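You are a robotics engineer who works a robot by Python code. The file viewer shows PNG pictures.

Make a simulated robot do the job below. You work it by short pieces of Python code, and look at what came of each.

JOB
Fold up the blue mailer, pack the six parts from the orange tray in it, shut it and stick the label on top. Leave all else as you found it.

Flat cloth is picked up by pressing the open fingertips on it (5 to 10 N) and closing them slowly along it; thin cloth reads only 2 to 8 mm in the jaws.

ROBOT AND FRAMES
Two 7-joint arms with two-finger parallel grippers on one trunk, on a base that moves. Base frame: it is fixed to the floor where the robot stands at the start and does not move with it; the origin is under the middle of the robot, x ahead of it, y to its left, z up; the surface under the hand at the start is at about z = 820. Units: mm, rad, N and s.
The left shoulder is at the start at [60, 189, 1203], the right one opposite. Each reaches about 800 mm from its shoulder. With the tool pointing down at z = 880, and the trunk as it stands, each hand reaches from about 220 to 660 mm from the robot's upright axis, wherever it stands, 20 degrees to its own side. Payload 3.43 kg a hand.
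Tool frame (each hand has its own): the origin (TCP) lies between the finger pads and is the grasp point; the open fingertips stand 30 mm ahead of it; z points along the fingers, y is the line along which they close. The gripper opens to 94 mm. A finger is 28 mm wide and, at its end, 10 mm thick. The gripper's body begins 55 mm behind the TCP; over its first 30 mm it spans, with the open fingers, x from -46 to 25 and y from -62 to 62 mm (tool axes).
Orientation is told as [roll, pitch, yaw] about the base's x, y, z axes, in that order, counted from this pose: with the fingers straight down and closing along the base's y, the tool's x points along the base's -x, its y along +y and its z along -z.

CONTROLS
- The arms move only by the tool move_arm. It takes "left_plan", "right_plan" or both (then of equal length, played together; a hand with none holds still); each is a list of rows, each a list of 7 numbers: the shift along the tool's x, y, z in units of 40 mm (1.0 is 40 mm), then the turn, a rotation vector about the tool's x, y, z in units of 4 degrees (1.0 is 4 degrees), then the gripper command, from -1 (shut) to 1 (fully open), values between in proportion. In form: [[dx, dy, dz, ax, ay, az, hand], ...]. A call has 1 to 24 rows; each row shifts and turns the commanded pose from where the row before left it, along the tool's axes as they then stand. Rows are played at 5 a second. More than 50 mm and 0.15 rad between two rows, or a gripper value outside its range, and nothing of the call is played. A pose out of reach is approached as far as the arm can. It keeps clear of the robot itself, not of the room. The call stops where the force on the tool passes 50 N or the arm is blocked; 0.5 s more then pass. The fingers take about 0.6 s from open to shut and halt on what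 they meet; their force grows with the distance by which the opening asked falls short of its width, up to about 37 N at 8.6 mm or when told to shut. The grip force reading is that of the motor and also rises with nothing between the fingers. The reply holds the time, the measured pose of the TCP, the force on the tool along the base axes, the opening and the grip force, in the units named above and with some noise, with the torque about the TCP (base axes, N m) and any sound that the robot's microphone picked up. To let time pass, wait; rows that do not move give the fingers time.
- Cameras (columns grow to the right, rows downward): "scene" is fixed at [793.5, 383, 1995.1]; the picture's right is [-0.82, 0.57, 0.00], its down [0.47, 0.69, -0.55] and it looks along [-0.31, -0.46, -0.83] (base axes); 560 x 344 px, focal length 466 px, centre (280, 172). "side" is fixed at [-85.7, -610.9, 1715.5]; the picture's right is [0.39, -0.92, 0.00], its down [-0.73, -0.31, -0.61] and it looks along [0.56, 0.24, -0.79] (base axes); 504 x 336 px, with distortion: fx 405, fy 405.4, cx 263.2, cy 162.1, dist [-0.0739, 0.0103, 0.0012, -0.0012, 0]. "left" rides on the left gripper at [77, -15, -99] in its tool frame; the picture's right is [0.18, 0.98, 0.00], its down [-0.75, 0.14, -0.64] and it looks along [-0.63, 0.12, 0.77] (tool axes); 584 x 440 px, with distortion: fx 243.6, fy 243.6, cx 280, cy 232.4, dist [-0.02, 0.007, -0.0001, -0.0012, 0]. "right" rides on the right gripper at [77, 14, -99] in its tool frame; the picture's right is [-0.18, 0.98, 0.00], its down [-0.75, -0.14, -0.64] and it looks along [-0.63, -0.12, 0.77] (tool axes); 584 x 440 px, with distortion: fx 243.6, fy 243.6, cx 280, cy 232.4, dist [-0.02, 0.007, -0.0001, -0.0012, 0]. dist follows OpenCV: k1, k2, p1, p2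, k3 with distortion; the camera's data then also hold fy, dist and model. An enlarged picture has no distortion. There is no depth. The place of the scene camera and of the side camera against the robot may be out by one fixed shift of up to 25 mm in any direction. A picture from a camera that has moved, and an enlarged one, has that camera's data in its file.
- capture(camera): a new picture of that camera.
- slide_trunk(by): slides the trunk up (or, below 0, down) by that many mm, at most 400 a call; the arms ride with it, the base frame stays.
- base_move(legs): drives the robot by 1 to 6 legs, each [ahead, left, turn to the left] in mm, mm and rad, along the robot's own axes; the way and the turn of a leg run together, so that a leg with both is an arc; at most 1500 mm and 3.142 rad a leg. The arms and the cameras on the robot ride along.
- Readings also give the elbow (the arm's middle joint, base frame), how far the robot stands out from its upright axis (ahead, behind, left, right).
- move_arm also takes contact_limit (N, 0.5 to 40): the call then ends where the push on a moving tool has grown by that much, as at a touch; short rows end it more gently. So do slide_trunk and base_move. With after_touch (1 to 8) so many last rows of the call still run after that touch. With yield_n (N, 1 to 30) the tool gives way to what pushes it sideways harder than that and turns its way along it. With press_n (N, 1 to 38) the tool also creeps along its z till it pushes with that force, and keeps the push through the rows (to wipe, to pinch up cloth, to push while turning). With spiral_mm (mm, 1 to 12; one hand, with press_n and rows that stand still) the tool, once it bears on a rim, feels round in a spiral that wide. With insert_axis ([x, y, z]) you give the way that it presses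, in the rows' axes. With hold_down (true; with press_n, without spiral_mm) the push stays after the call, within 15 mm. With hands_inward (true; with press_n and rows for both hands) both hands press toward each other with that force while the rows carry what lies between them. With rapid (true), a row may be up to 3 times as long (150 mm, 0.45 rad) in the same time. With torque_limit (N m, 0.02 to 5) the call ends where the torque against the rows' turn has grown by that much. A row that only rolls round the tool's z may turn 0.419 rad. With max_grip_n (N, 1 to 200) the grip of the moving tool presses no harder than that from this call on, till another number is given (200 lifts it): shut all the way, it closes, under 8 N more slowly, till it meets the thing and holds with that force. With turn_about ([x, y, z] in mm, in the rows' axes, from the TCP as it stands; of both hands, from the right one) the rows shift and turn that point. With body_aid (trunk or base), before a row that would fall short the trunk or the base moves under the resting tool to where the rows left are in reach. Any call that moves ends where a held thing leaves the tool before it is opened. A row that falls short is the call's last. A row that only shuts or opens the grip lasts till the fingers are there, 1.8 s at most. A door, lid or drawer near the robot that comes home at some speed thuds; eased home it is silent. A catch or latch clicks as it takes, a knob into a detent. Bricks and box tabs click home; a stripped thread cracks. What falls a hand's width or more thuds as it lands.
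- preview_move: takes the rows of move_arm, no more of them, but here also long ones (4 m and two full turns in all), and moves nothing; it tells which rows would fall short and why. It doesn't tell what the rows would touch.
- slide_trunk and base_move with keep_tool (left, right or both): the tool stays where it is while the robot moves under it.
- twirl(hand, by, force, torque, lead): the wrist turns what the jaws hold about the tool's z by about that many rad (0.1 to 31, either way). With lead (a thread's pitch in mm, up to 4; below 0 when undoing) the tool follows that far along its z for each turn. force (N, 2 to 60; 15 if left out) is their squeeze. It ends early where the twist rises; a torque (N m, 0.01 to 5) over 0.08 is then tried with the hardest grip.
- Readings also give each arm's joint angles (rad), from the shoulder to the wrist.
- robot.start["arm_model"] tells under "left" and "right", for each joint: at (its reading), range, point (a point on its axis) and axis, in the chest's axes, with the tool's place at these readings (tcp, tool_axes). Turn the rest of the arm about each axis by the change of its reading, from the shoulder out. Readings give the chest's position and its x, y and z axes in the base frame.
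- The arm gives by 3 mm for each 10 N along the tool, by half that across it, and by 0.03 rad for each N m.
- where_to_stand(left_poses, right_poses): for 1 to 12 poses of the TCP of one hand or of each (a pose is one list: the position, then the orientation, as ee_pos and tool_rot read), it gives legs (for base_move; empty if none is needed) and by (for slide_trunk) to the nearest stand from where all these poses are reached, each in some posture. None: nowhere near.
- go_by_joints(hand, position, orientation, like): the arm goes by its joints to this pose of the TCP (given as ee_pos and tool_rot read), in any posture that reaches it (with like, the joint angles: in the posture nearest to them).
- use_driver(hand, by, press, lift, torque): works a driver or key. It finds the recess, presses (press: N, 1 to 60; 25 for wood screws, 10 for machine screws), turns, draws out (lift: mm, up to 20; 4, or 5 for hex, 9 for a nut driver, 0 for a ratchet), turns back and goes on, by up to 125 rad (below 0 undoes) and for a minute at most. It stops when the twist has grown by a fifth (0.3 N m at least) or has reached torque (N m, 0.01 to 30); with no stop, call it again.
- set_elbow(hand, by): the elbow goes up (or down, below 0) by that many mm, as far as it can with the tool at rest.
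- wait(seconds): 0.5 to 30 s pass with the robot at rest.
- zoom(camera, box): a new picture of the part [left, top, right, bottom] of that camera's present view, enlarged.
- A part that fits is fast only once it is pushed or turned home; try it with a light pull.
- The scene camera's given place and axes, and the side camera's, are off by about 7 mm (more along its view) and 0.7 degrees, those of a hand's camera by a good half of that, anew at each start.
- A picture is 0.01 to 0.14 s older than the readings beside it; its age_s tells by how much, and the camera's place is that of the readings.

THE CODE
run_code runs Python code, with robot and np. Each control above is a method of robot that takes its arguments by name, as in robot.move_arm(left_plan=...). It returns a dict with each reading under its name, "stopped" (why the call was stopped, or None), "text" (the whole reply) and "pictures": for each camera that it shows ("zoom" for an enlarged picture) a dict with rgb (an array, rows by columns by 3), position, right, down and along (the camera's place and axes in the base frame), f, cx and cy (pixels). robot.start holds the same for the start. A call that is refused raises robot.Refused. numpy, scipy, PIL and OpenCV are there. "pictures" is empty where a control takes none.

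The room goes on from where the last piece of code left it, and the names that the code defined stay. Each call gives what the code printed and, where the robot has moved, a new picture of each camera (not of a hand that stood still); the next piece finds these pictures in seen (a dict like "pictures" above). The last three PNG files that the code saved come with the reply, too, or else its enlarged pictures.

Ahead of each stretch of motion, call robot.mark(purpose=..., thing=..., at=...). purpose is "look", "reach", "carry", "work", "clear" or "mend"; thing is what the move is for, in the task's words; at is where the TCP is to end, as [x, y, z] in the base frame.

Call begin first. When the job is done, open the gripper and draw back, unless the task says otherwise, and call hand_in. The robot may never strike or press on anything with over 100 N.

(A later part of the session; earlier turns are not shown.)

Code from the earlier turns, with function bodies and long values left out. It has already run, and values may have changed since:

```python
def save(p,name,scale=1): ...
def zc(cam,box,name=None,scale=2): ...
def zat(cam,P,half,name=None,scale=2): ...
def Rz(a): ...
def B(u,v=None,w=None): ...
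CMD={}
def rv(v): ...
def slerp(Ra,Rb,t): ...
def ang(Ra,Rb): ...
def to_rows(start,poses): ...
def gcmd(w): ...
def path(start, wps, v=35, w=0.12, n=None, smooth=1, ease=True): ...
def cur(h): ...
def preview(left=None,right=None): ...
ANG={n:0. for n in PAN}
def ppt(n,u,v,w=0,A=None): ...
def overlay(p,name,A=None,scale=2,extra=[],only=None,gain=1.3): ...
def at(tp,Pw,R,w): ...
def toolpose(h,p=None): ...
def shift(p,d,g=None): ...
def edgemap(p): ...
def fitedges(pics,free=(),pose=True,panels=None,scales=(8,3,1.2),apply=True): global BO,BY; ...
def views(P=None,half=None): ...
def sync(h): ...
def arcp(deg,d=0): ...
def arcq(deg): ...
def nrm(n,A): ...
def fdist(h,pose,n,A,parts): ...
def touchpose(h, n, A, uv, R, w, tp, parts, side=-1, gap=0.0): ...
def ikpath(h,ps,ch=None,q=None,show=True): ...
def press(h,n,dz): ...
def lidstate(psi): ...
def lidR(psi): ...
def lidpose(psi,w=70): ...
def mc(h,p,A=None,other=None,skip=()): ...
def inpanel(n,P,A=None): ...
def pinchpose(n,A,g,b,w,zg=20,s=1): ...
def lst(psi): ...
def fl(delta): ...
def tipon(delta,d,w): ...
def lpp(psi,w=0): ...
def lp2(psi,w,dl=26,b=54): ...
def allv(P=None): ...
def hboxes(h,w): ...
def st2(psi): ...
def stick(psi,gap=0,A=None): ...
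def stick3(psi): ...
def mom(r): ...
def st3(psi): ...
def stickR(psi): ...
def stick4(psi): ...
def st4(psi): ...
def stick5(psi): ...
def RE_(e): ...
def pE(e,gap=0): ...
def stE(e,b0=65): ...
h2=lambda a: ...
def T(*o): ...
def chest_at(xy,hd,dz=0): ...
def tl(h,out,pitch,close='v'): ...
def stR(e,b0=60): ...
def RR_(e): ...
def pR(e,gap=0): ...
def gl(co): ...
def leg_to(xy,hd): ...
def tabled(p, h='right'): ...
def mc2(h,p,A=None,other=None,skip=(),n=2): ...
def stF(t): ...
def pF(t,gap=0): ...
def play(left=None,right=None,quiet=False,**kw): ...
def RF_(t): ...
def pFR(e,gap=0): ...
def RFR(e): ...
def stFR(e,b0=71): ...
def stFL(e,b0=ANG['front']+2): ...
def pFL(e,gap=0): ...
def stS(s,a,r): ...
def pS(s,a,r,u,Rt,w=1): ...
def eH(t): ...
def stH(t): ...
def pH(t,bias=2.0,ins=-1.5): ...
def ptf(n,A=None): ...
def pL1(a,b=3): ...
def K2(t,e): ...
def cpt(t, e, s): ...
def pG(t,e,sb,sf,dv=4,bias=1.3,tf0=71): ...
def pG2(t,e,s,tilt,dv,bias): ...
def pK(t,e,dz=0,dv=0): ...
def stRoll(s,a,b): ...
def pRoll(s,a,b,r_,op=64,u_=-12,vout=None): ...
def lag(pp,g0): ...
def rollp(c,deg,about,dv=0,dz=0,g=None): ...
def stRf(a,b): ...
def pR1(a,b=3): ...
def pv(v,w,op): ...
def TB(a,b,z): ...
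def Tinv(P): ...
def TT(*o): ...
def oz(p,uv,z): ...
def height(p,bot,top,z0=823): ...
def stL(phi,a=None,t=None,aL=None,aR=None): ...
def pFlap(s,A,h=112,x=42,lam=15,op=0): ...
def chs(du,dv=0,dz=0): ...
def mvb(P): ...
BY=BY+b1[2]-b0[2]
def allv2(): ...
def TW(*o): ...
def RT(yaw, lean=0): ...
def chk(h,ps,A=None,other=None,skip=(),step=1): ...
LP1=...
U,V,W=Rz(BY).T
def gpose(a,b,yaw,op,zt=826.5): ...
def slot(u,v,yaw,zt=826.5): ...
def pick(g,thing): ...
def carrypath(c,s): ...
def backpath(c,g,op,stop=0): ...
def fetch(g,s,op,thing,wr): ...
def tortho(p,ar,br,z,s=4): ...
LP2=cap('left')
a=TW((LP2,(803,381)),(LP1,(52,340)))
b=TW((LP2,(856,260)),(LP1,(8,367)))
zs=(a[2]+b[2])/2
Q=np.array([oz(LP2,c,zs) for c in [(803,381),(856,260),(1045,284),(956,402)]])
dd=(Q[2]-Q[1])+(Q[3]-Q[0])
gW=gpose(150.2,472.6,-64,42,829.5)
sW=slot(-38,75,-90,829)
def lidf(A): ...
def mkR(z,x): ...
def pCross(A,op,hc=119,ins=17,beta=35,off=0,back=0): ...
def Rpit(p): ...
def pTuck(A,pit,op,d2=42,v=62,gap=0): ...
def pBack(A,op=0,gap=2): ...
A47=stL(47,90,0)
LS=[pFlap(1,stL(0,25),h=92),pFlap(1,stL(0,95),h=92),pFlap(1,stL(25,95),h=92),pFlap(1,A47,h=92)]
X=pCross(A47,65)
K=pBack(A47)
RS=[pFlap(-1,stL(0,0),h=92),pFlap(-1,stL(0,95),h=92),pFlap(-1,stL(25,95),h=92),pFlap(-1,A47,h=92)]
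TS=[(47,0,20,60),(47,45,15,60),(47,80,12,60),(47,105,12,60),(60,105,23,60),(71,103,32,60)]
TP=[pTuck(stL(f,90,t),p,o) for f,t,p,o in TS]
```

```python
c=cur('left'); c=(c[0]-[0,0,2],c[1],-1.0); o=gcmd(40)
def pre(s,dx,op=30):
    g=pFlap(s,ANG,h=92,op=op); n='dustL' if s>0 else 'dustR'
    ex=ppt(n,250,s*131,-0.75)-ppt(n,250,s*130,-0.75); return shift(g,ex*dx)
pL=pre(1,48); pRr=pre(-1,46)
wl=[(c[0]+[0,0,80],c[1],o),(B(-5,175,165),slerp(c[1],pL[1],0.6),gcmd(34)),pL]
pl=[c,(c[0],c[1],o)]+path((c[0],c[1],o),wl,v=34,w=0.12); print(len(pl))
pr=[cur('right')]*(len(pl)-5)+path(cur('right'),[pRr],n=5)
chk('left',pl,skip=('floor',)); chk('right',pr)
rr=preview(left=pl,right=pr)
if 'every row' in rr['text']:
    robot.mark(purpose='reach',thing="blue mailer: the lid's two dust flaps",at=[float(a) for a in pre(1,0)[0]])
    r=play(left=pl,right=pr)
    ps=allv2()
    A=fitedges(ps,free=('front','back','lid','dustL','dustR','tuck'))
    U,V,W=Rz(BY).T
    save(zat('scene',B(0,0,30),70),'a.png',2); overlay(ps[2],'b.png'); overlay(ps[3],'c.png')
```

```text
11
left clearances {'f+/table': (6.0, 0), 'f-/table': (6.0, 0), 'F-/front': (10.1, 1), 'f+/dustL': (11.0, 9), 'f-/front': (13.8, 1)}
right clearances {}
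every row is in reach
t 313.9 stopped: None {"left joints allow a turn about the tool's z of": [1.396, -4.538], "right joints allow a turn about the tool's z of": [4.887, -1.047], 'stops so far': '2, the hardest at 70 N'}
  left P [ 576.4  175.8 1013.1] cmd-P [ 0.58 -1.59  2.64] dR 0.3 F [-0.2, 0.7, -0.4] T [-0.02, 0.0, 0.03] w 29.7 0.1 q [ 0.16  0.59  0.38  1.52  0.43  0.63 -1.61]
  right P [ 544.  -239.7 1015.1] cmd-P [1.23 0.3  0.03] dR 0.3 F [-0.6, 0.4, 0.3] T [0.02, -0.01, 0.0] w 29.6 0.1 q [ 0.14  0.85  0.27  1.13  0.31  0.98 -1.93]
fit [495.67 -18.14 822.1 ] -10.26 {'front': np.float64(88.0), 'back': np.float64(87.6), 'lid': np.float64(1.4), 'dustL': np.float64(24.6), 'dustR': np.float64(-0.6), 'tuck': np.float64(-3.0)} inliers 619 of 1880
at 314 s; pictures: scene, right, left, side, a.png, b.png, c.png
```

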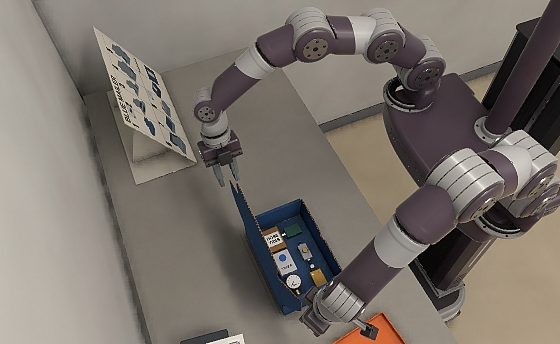

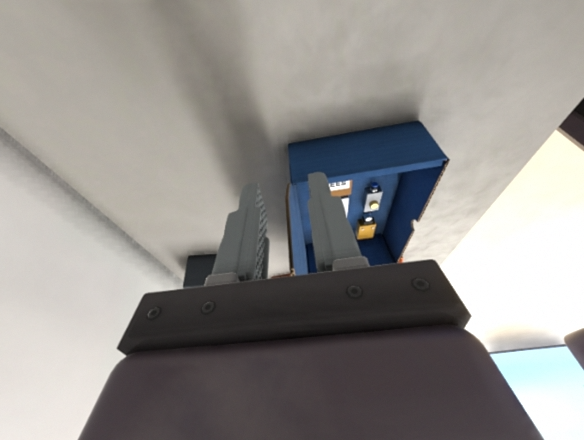

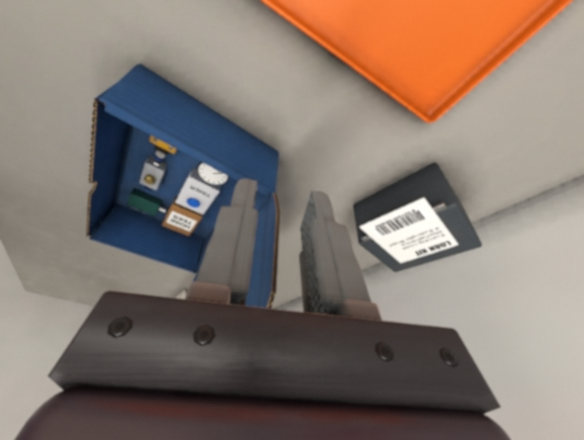

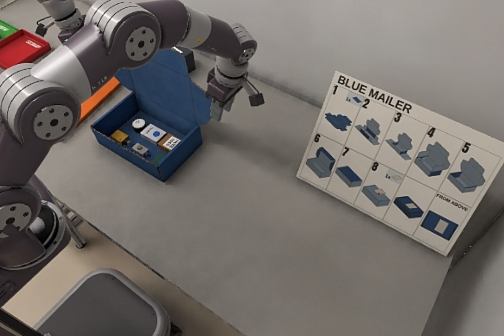

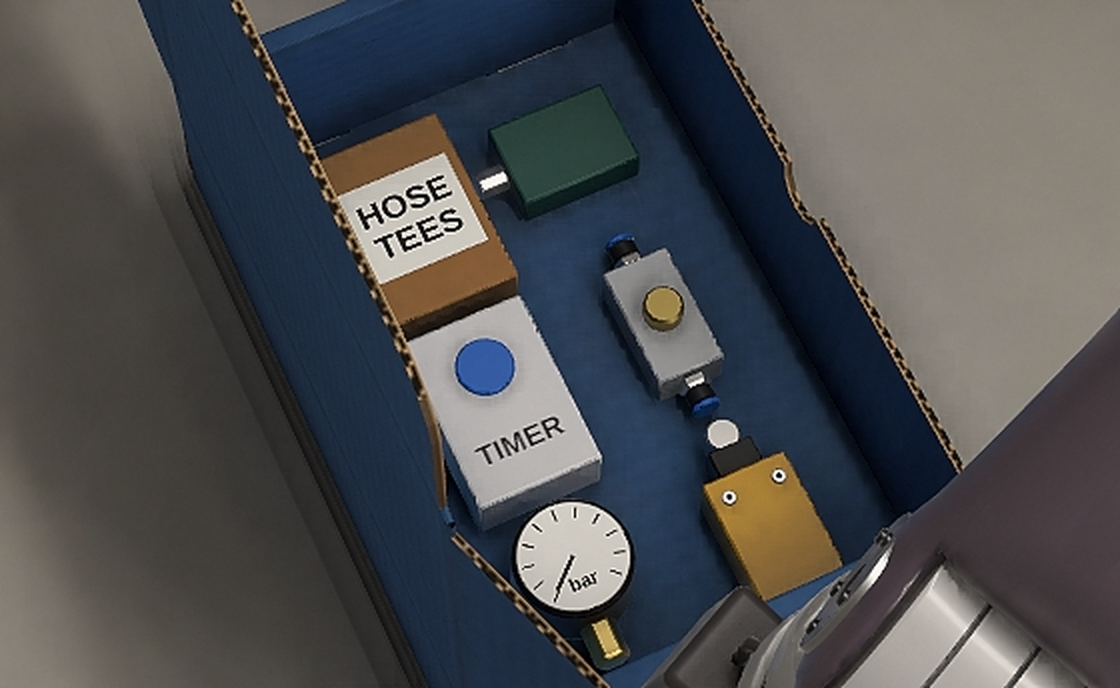

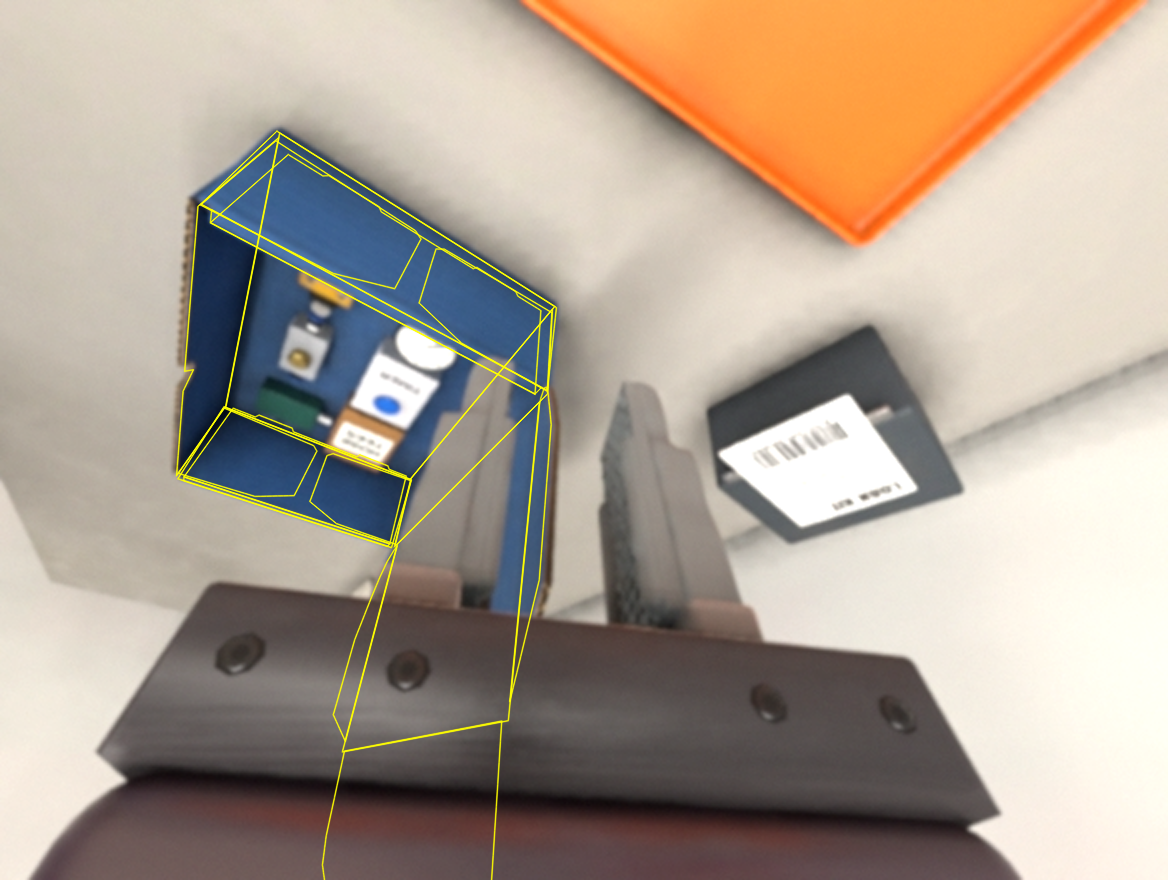

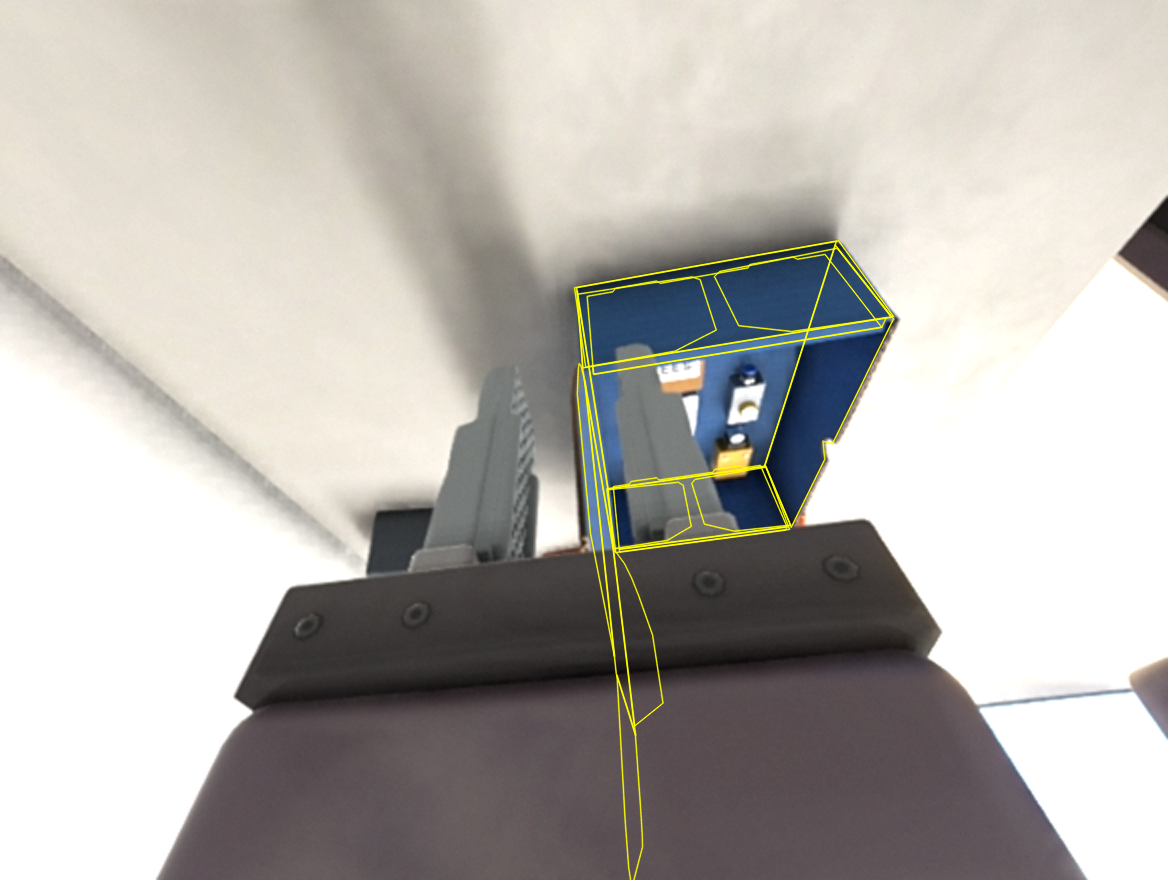

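```python
LABZ=zc('left',[340,150,500,290],'c.png',2)
ph0=ANG['lid']+ANG['back']-90; aL0,aR0=ANG['dustL'],ANG['dustR']; ANG['tuck']=0; print(ph0)
pl=[pre(1,d,o) for d,o in [(38,30),(22,28),(8,24),(1,18),(0,14)]]+[pre(1,0,0)]
pr=[pre(-1,d,o) for d,o in [(38,30),(22,28),(8,24),(1,18),(0,14)]]+[pre(-1,0,0)]
r=play(left=pl,right=pr,max_grip_n=15)
fs=np.concatenate([[0.035],np.linspace(0.1,0.965,13),[1]])
SS=[stL(ph0,aL=aL0+(95-aL0)*f,aR=aR0+(95-aR0)*f) for f in fs]
fl=[pFlap(1,A,h=92) for A in SS]; fr_=[pFlap(-1,A,h=92) for A in SS]
rr=preview(left=fl,right=fr_)
if 'every row' in rr['text'] and r['stopped'] is None and max(r['left_gripper_width'],r['right_gripper_width'])<10:
    robot.mark(purpose='work',thing="blue mailer: fold in the lid's dust flaps",at=[float(a) for a in fl[-1][0]])
    r=play(left=fl,right=fr_)
    ANG.update(SS[-1]); ps=allv2()
    A=fitedges(ps,free=('front','back','lid','dustL','dustR','tuck'))
    U,V,W=Rz(BY).T
    overlay(ps[2],'a.png'); overlay(ps[3],'b.png')
```

```text
-1.0295024926118117
t 316.4 stopped: None {"left joints allow a turn about the tool's z of": [1.571, -4.363], "right joints allow a turn about the tool's z of": [4.712, -1.047], 'stops so far': '2, the hardest at 70 N'}
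  left P [ 590.1  128.6 1013.4] cmd-P [-0.98 -1.75  2.12] dR 0.2 F [-0.2, 0.7, 0.0] T [0.03, 0.01, -0.05] w 6.9 15.7 q [ 0.05  0.65  0.35  1.45  0.4   0.65 -1.48]
  right P [ 552.7 -194.9 1013.8] cmd-P [-0.28 -0.01  1.33] dR 0.3 F [0.4, 1.3, 0.3] T [0.02, 0.02, -0.05] w 6.5 30.0 q [ 0.05  0.82  0.29  1.16  0.33  0.94 -1.85]
every row is in reach
t 319.9 stopped: None {"left joints allow a turn about the tool's z of": [3.491, -2.443], "right joints allow a turn about the tool's z of": [2.443, -3.491], 'stops so far': '2, the hardest at 70 N'}
  left P [ 553.1   83.7 1015.8] cmd-P [-1.21 -0.5   0.23] dR 0.2 F [0.7, 0.1, 0.5] T [0.04, -0.18, -0.11] w 7.0 15.6 q [-0.2   0.52  0.41  1.66 -0.23  0.34  0.53]
  right P [ 512.1 -133.7 1016.4] cmd-P [ 0.69  0.95 -0.37] dR 0.2 F [0.8, -0.8, 0.7] T [0.04, 0.12, 0.06] w 6.5 30.4 q [-0.21  0.56  0.34  1.68 -0.21  0.34  0.46]
fit [496.38 -18.04 822.1 ] -10.77 {'front': np.float64(87.4), 'back': np.float64(88.3), 'lid': np.float64(0.3), 'dustL': np.float64(95.9), 'dustR': np.float64(95.9), 'tuck': np.float64(-0.0)} inliers 459 of 1343
at 320 s; pictures: scene, right, left, side, c.png, a.png, b.png
```

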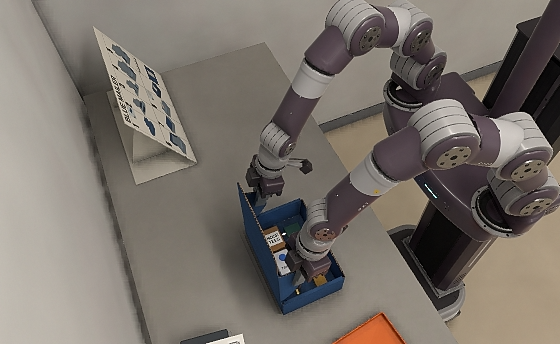

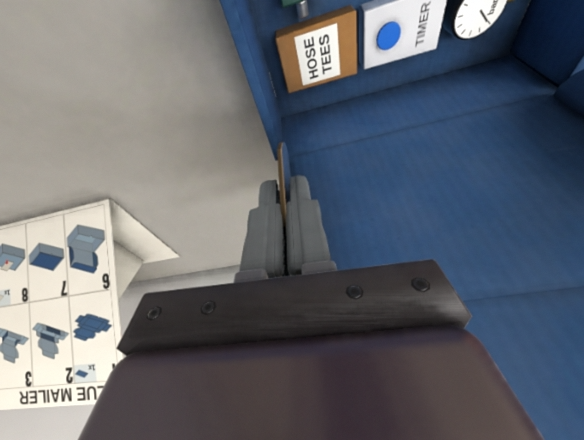

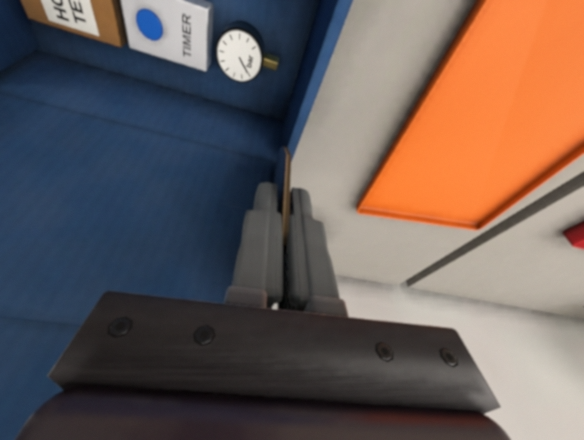

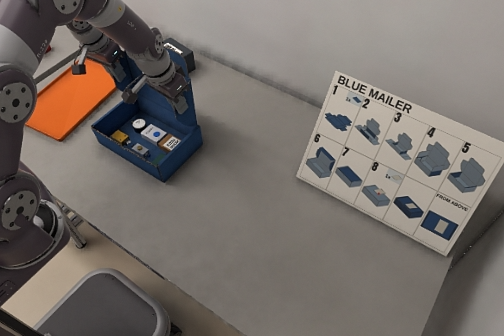

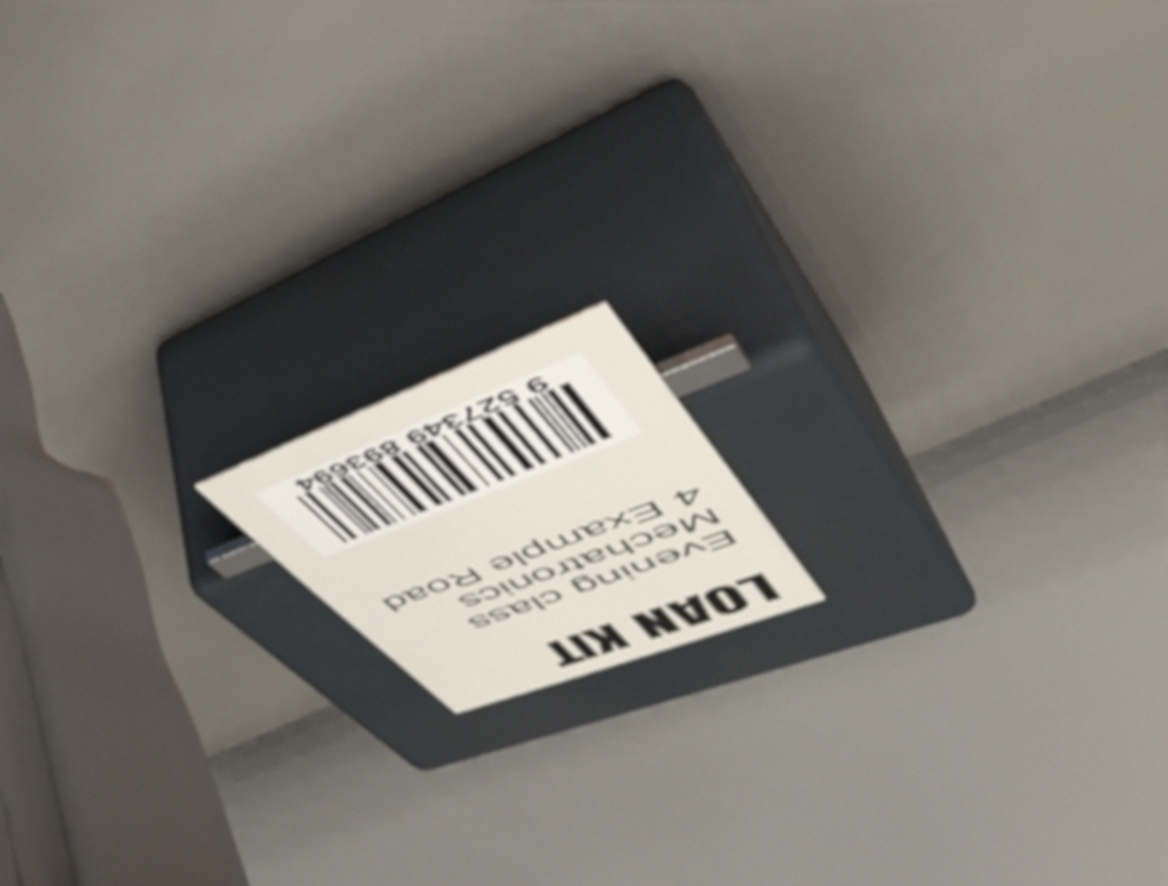

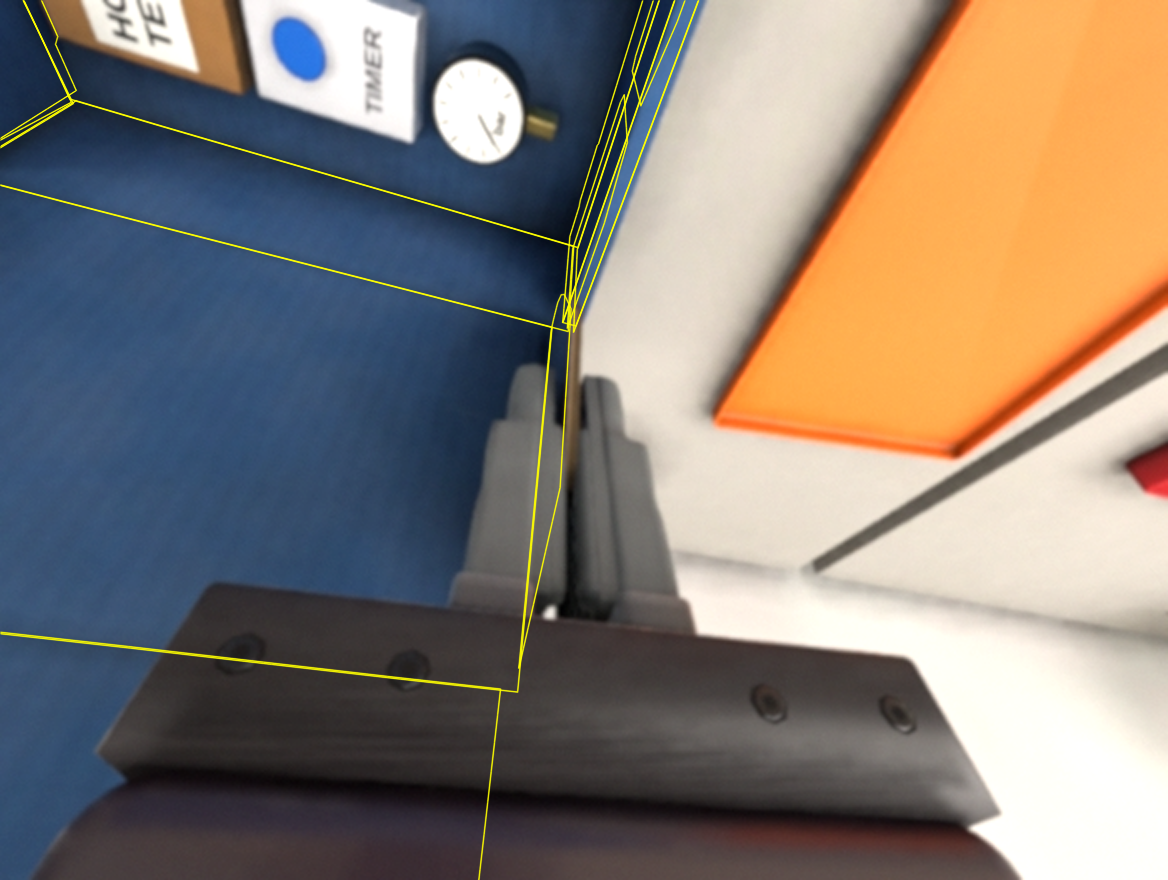

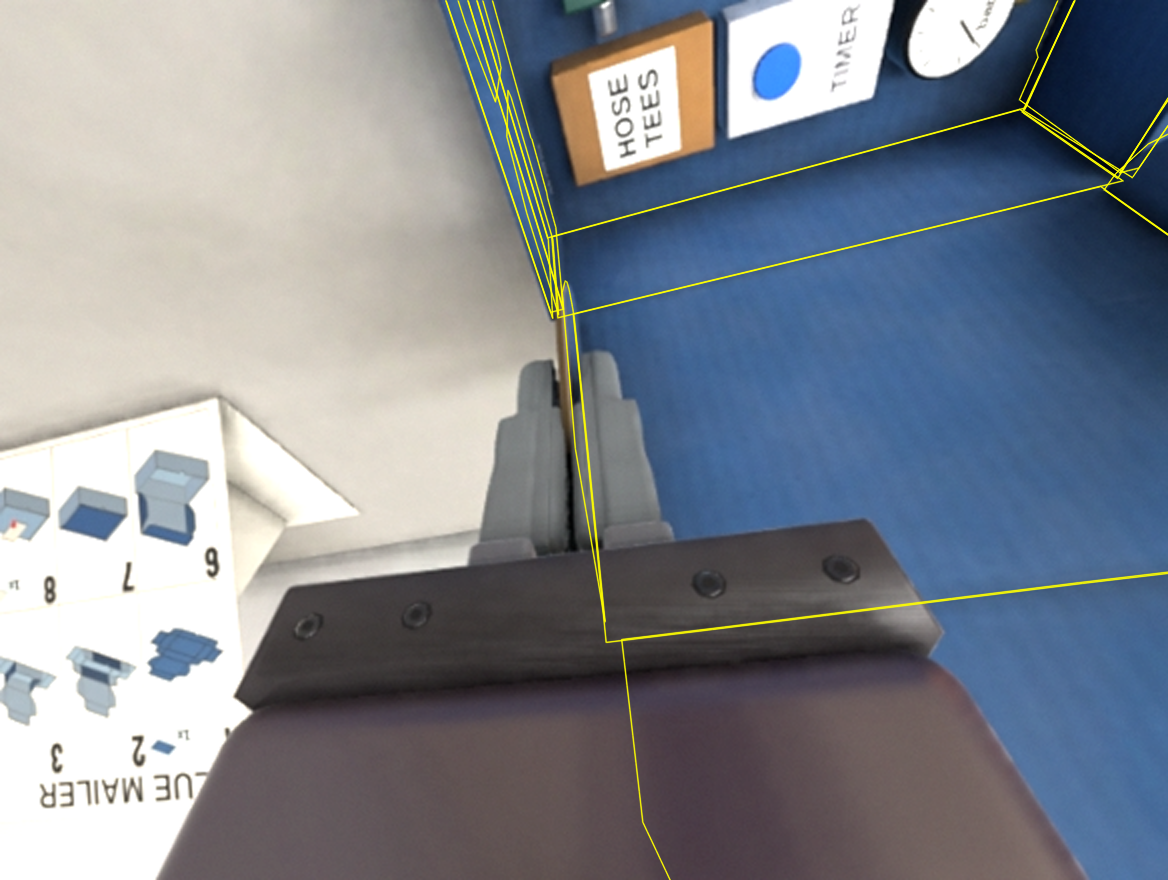

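```python
def relto(c,m0,m1): R=m1[1]@m0[1].T; return (m1[0]+R@(c[0]-m0[0]),R@c[1],c[2])
ph0=ANG['lid']+ANG['back']-90; A0=stL(ph0,95,0)
phs=[1,5,10,15,20,25,29.5,34,38.5,42.5,45.5,47]; aa=[95]*8+[94,93,92,91.5]
fl=[relto(cur('left'),pFlap(1,A0,h=92),pFlap(1,stL(p,a,0),h=92)) for p,a in zip(phs,aa)]
fr_=[relto(cur('right'),pFlap(-1,A0,h=92),pFlap(-1,stL(p,a,0),h=92)) for p,a in zip(phs,aa)]
print(mc2('left',fl[-1],stL(47,91.5,0),fr_[-1],skip=('dustL',),n=5))
rr=preview(left=fl,right=fr_)
if 'every row' in rr['text']:
    robot.mark(purpose='work',thing="blue mailer: lower the lid with its dust flaps inside",at=[float(a) for a in fl[-1][0]])
    r=play(left=fl,right=fr_)
    ANG.update(stL(47,91.5,0)); ps=allv2()
    A=fitedges(ps,free=('front','back','lid','dustL','dustR','tuck'))
    U,V,W=Rz(BY).T
    overlay(ps[1],'c.png'); overlay(ps[2],'a.png'); overlay(ps[3],'b.png')
```

```text
f+/spineL 18 f+/outL 18 f+/inL 18 f-/spineL 19 f-/inL 19
left hand would fall short: row 9, 10, 11 (row 9: joint 3, 7 at its end (1 is at the shoulder); short by 11.0 mm and 0.07 rad; another posture of the arm reaches the last pose; with body_aid the robot looks for a place from which the rows are in reach)
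right hand would fall short: row 9, 10, 11 (row 9: joint 3, 7 at its end (1 is at the shoulder); short by 10.0 mm and 0.07 rad; another posture of the arm reaches the last pose; with body_aid the robot looks for a place from which the rows are in reach)
at 320 s; pictures: scene, side
```

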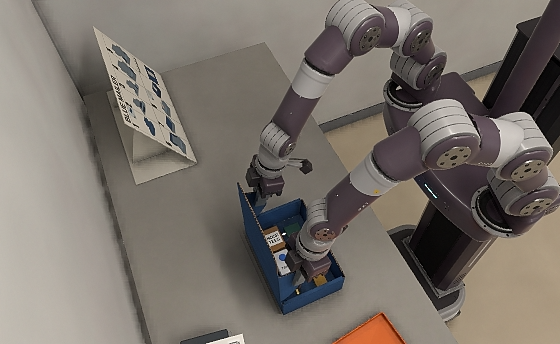

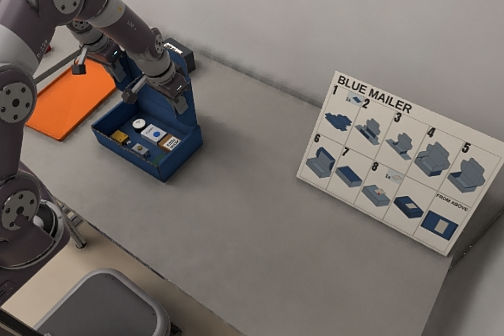

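```python
def swing(s,dl,ad,pc,phs,wd=9):
    h='left' if s>0 else 'right'; out=[]
    for p in phs:
        b=np.exp(-((p-pc)/wd)**2)*min(1,(p-ph0)/3)
        a=np.interp(p,[0,34,47],[95,95,91.5])-ad*b
        q=relto(cur(h),pFlap(s,A0,h=92),pFlap(s,stL(p,a,0),h=92))
        Rr=rv(q[1][:,0]*np.radians(dl*b)*s); P0=q[0]+q[1]@[0,0,-3]
        out.append((P0+Rr@(q[0]-P0),Rr@q[1],q[2]))
    return out
def pv_(h,pl):
    return robot.preview_move(**{h+'_plan':to_rows(CMD[h],pl)})['text']
phs=[1,5,10,15,20,25,29.5,34,38.5,42.5,45.5,47]
q=swing(1,4,0,9,phs)[2]; print('zv',q[1][:,2]@V, fl[2][1][:,2]@V)
for s,h in ((1,'left'),(-1,'right')):
    for pc in (6,10,14):
        print(h,pc,[(dl,pv_(h,swing(s,dl,0,pc,phs))[:5]) for dl in (-8,-6,-4,-2,2,4,6,8)])
```

```text
zv -0.04398148043001224 0.024661682930905128
left 6 [(-8, 'left '), (-6, 'left '), (-4, 'left '), (-2, 'left '), (2, 'left '), (4, 'left '), (6, 'every'), (8, 'every')]
left 10 [(-8, 'left '), (-6, 'left '), (-4, 'left '), (-2, 'left '), (2, 'left '), (4, 'left '), (6, 'left '), (8, 'every')]
left 14 [(-8, 'left '), (-6, 'left '), (-4, 'left '), (-2, 'left '), (2, 'left '), (4, 'left '), (6, 'left '), (8, 'every')]
right 6 [(-8, 'right'), (-6, 'right'), (-4, 'right'), (-2, 'right'), (2, 'right'), (4, 'right'), (6, 'every'), (8, 'every')]
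right 10 [(-8, 'right'), (-6, 'right'), (-4, 'right'), (-2, 'right'), (2, 'right'), (4, 'right'), (6, 'every'), (8, 'every')]
right 14 [(-8, 'right'), (-6, 'right'), (-4, 'right'), (-2, 'right'), (2, 'right'), (4, 'right'), (6, 'right'), (8, 'every')]
at 320 s; pictures: scene, side
```

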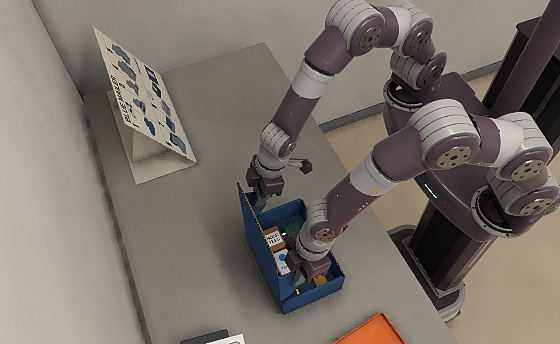

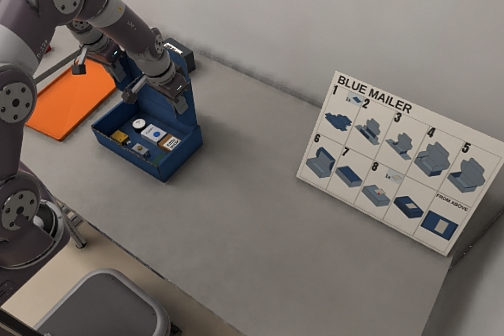

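```python
phs=[1,4,8,12,16,20.5,25,29.5,34,38.5,42.5,45.5,47]
for s,h in ((1,'left'),(-1,'right')):
    for pc in (4,6,8):
      for ad in (0,6):
        print(h,pc,ad,[dl for dl in (3,4,5,6,7,8,9,10) if pv_(h,swing(s,dl,ad,pc,phs))[:5]=='every'])
r_=robot.preview_move(left_plan=to_rows(CMD['left'],swing(1,7,0,6,phs))); print({k:v for k,v in r_.items() if k!='pictures'})
```

```text
left 4 0 [6, 7, 8, 9, 10]
left 4 6 [4, 5, 6, 7, 8, 9, 10]
left 6 0 [5, 6, 7, 8, 9, 10]
left 6 6 [3, 4, 5, 6, 7, 8, 9, 10]
left 8 0 [6, 7, 8, 9, 10]
left 8 6 [4, 5, 6, 7, 8, 9, 10]
right 4 0 [5, 6, 7, 8, 9, 10]
right 4 6 [4, 5, 6, 7, 8, 9, 10]
right 6 0 [4, 5, 6, 7, 8, 9, 10]
right 6 6 [3, 4, 5, 6, 7, 8, 9, 10]
right 8 0 [5, 6, 7, 8, 9, 10]
right 8 6 [3, 4, 5, 6, 7, 8, 9, 10]
{'stopped': None, 'text': 'every row is in reach', 'every row is in reach': ''}
at 320 s; pictures: scene, side
```

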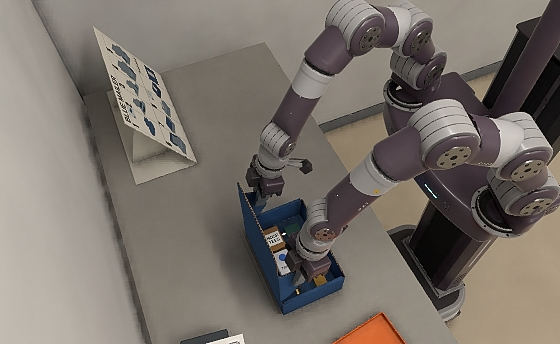

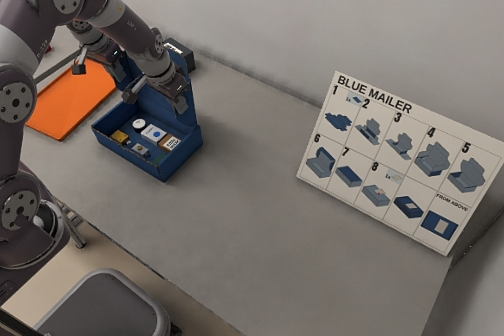

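```python
fl=swing(1,5.5,6,6,phs); fr_=swing(-1,5.5,6,6,phs)
rr=preview(left=fl,right=fr_)
if 'every row' in rr['text']:
    robot.mark(purpose='work',thing="blue mailer: lower the lid with its dust flaps inside",at=[float(a) for a in fl[-1][0]])
    r=play(left=fl,right=fr_,max_grip_n=15)
    ANG.update(stL(47,91.5,0)); ps=allv2()
    A=fitedges(ps,free=('front','back','lid','dustL','dustR','tuck'))
    U,V,W=Rz(BY).T
    overlay(ps[1],'c.png'); overlay(ps[2],'a.png'); overlay(ps[3],'b.png')
```

```text
every row is in reach
t 322.8 stopped: None {"left joints allow a turn about the tool's z of": [3.142, -2.967], "right joints allow a turn about the tool's z of": [2.967, -3.142], 'stops so far': '2, the hardest at 70 N'}
  left P [479.1  99.5 938.9] cmd-P [-0.32  0.77  0.3 ] dR 0.7 F [2.1, -1.2, 4.6] T [0.13, 0.0, -0.06] w 7.0 16.4 q [-0.41  0.36  1.3   1.65  0.41 -1.25  0.1 ]
  right P [ 436.5 -122.4  941.5] cmd-P [ 1.39  0.84 -0.87] dR 0.3 F [0.7, 1.3, 0.0] T [-0.15, -0.13, 0.1] w 6.8 13.6 q [-0.37  0.23  1.45  1.55  0.34 -1.17  0.04]
fit [497.19 -21.47 822.1 ] -10.93 {'front': np.float64(88.5), 'back': np.float64(91.3), 'lid': np.float64(45.5), 'dustL': np.float64(89.5), 'dustR': np.float64(91.7), 'tuck': np.float64(-1.6)} inliers 393 of 1573
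at 323 s; pictures: scene, right, left, side, c.png, a.png, b.png
```

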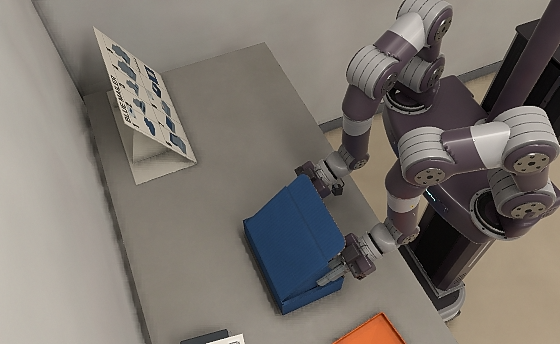

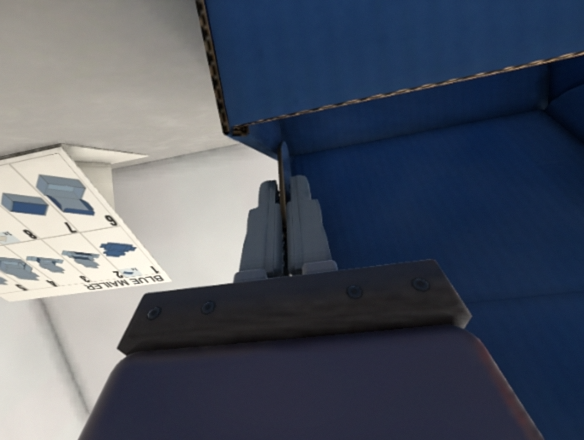

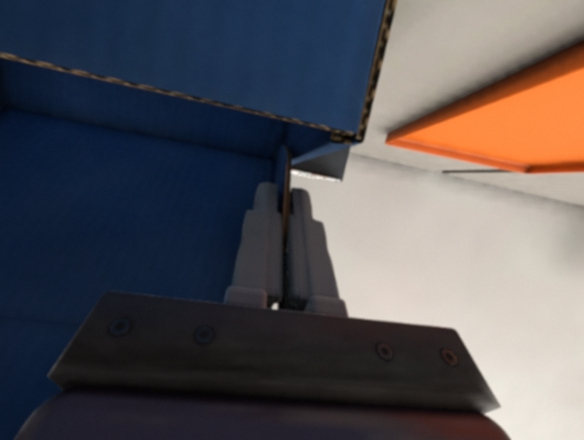

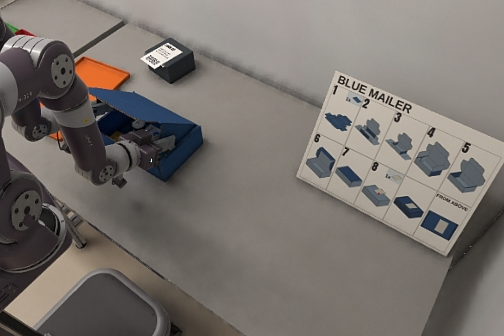

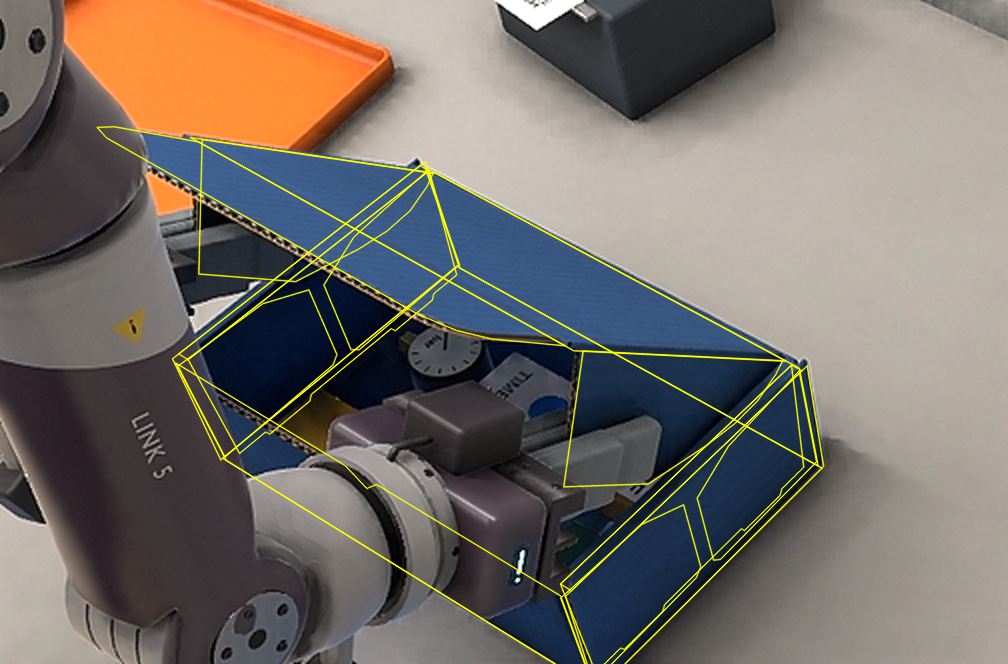

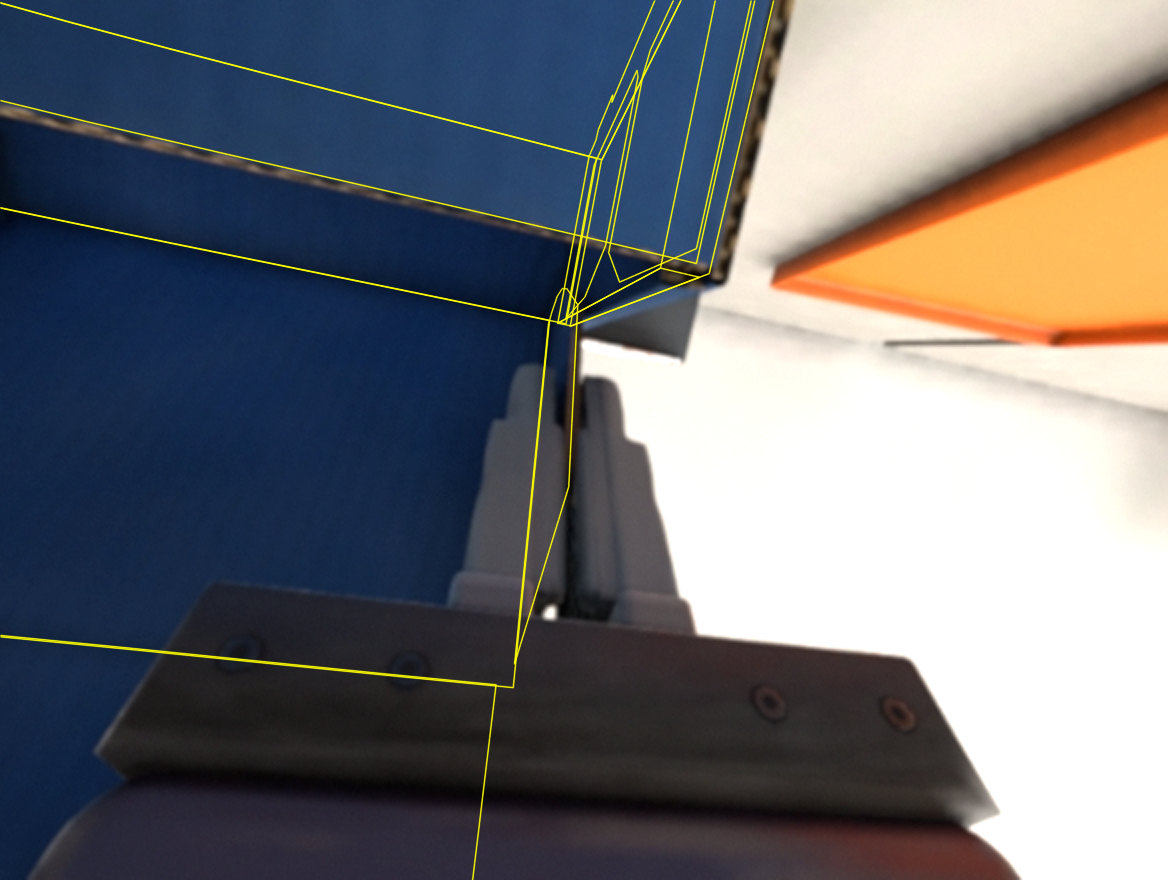

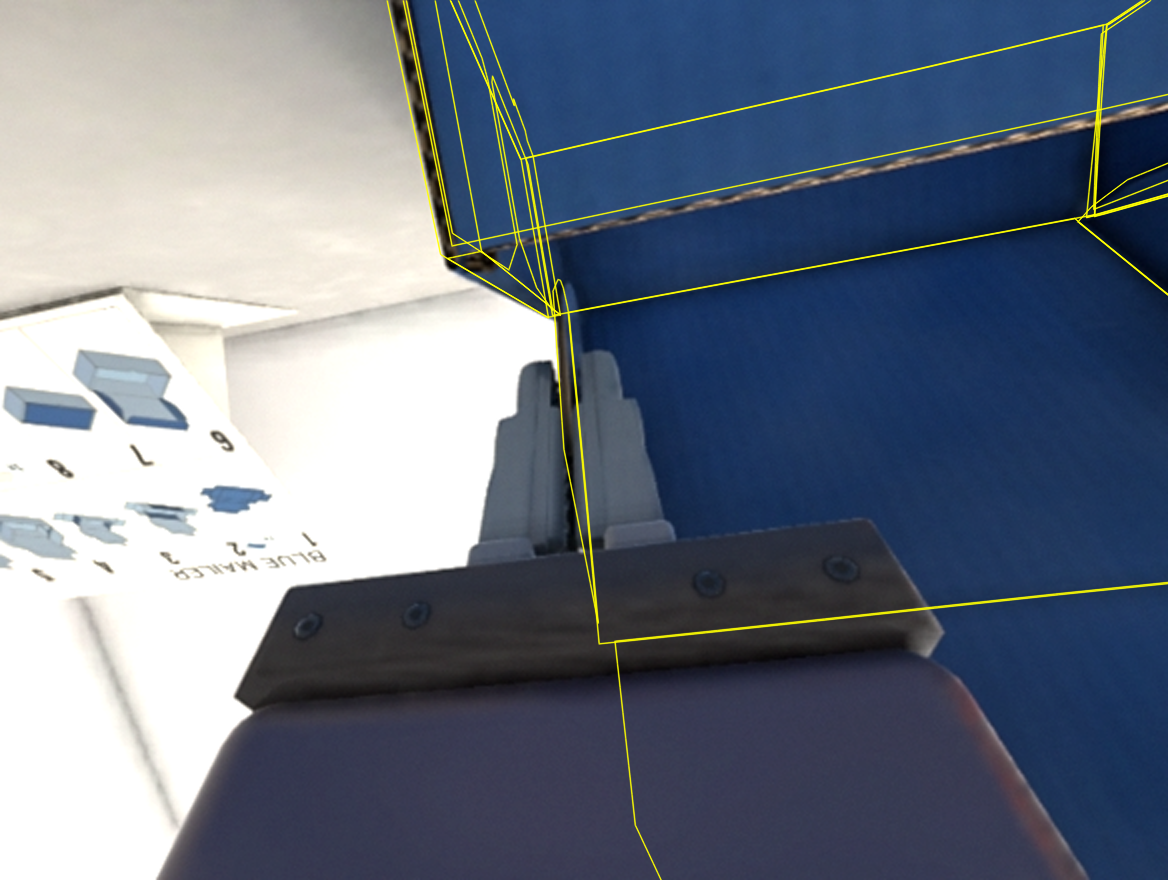

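```python
ANG.update(back=88.5,front=87.5,lid=47,pitch=1.0,tuck=0)
A=fitedges(ps,free=('pitch','front','back','lid','dustL','dustR','tuck'),scales=(4,2,1.2))
U,V,W=Rz(BY).T
overlay(ps[0],'a.png'); overlay(ps[1],'b.png')
```

```text
fit [496.23 -22.07 822.1 ] -10.99 {'pitch': np.float64(0.6), 'front': np.float64(87.0), 'back': np.float64(84.7), 'lid': np.float64(53.8), 'dustL': np.float64(88.8), 'dustR': np.float64(93.6), 'tuck': np.float64(-16.4)} inliers 359 of 1617
at 323 s; pictures: a.png, b.png
```

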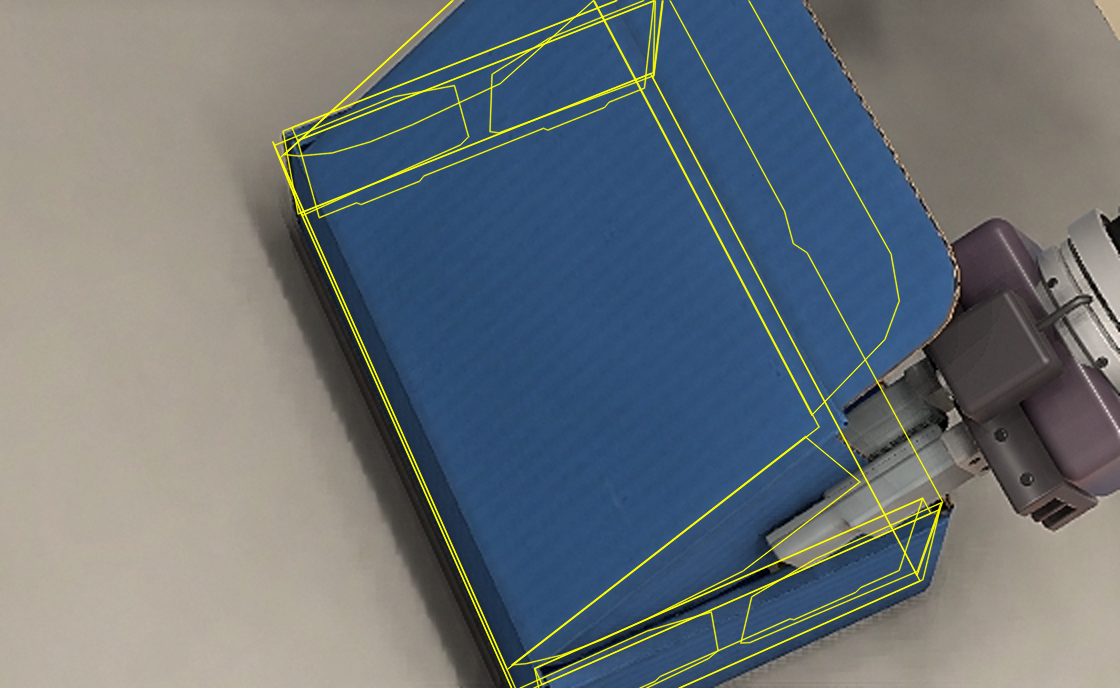

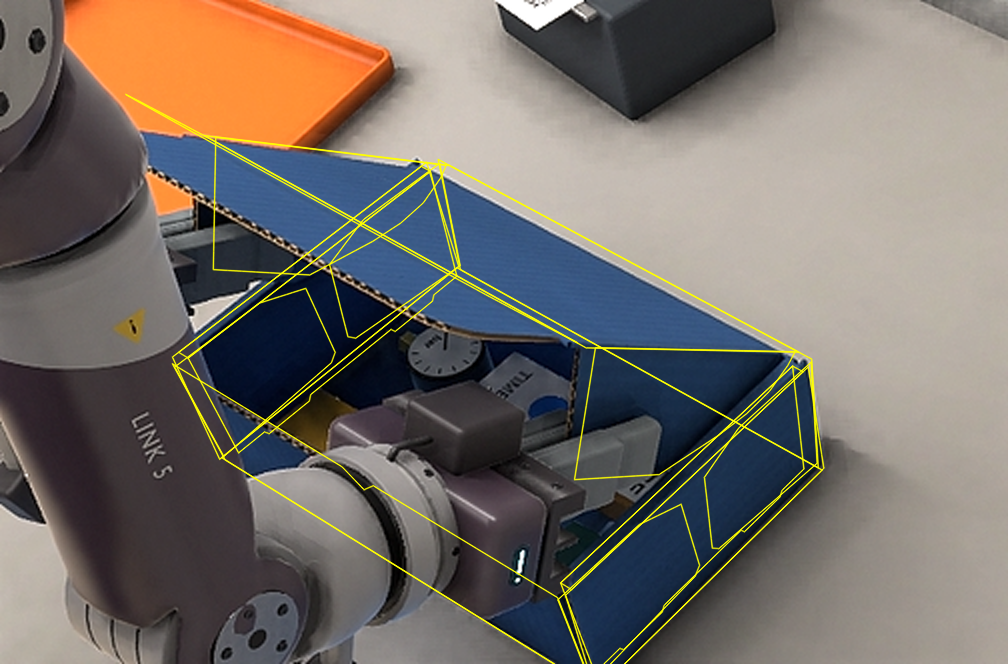

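```python
BO=np.array([496.5,-20,822.1]); BY=np.radians(-10.8)
ANG.update(back=91.3,front=88,lid=45.5,pitch=0.8,tuck=0,dustL=91,dustR=91.5)
A=fitedges(ps,free=('pitch','front','back','lid','tuck'),scales=(2.5,1.2))
U,V,W=Rz(BY).T
overlay(ps[0],'a.png'); overlay(ps[1],'b.png')
for s,h in((1,'left'),(-1,'right')):
    m=pFlap(s,ANG,h=92); t=toolpose(h); print(h,(t[0]-m[0])@m[1],np.degrees(ang(m[1],t[1])))
```

```text
fit [496.63 -21.35 822.1 ] -10.96 {'pitch': np.float64(0.9), 'front': np.float64(84.1), 'back': np.float64(91.8), 'lid': np.float64(45.7), 'tuck': np.float64(-1.1)} inliers 398 of 1588
left [0.87 1.99 0.97] 1.459895073042424
right [-1.21  0.95  1.45] 0.9968060872602518
at 323 s; pictures: a.png, b.png
```

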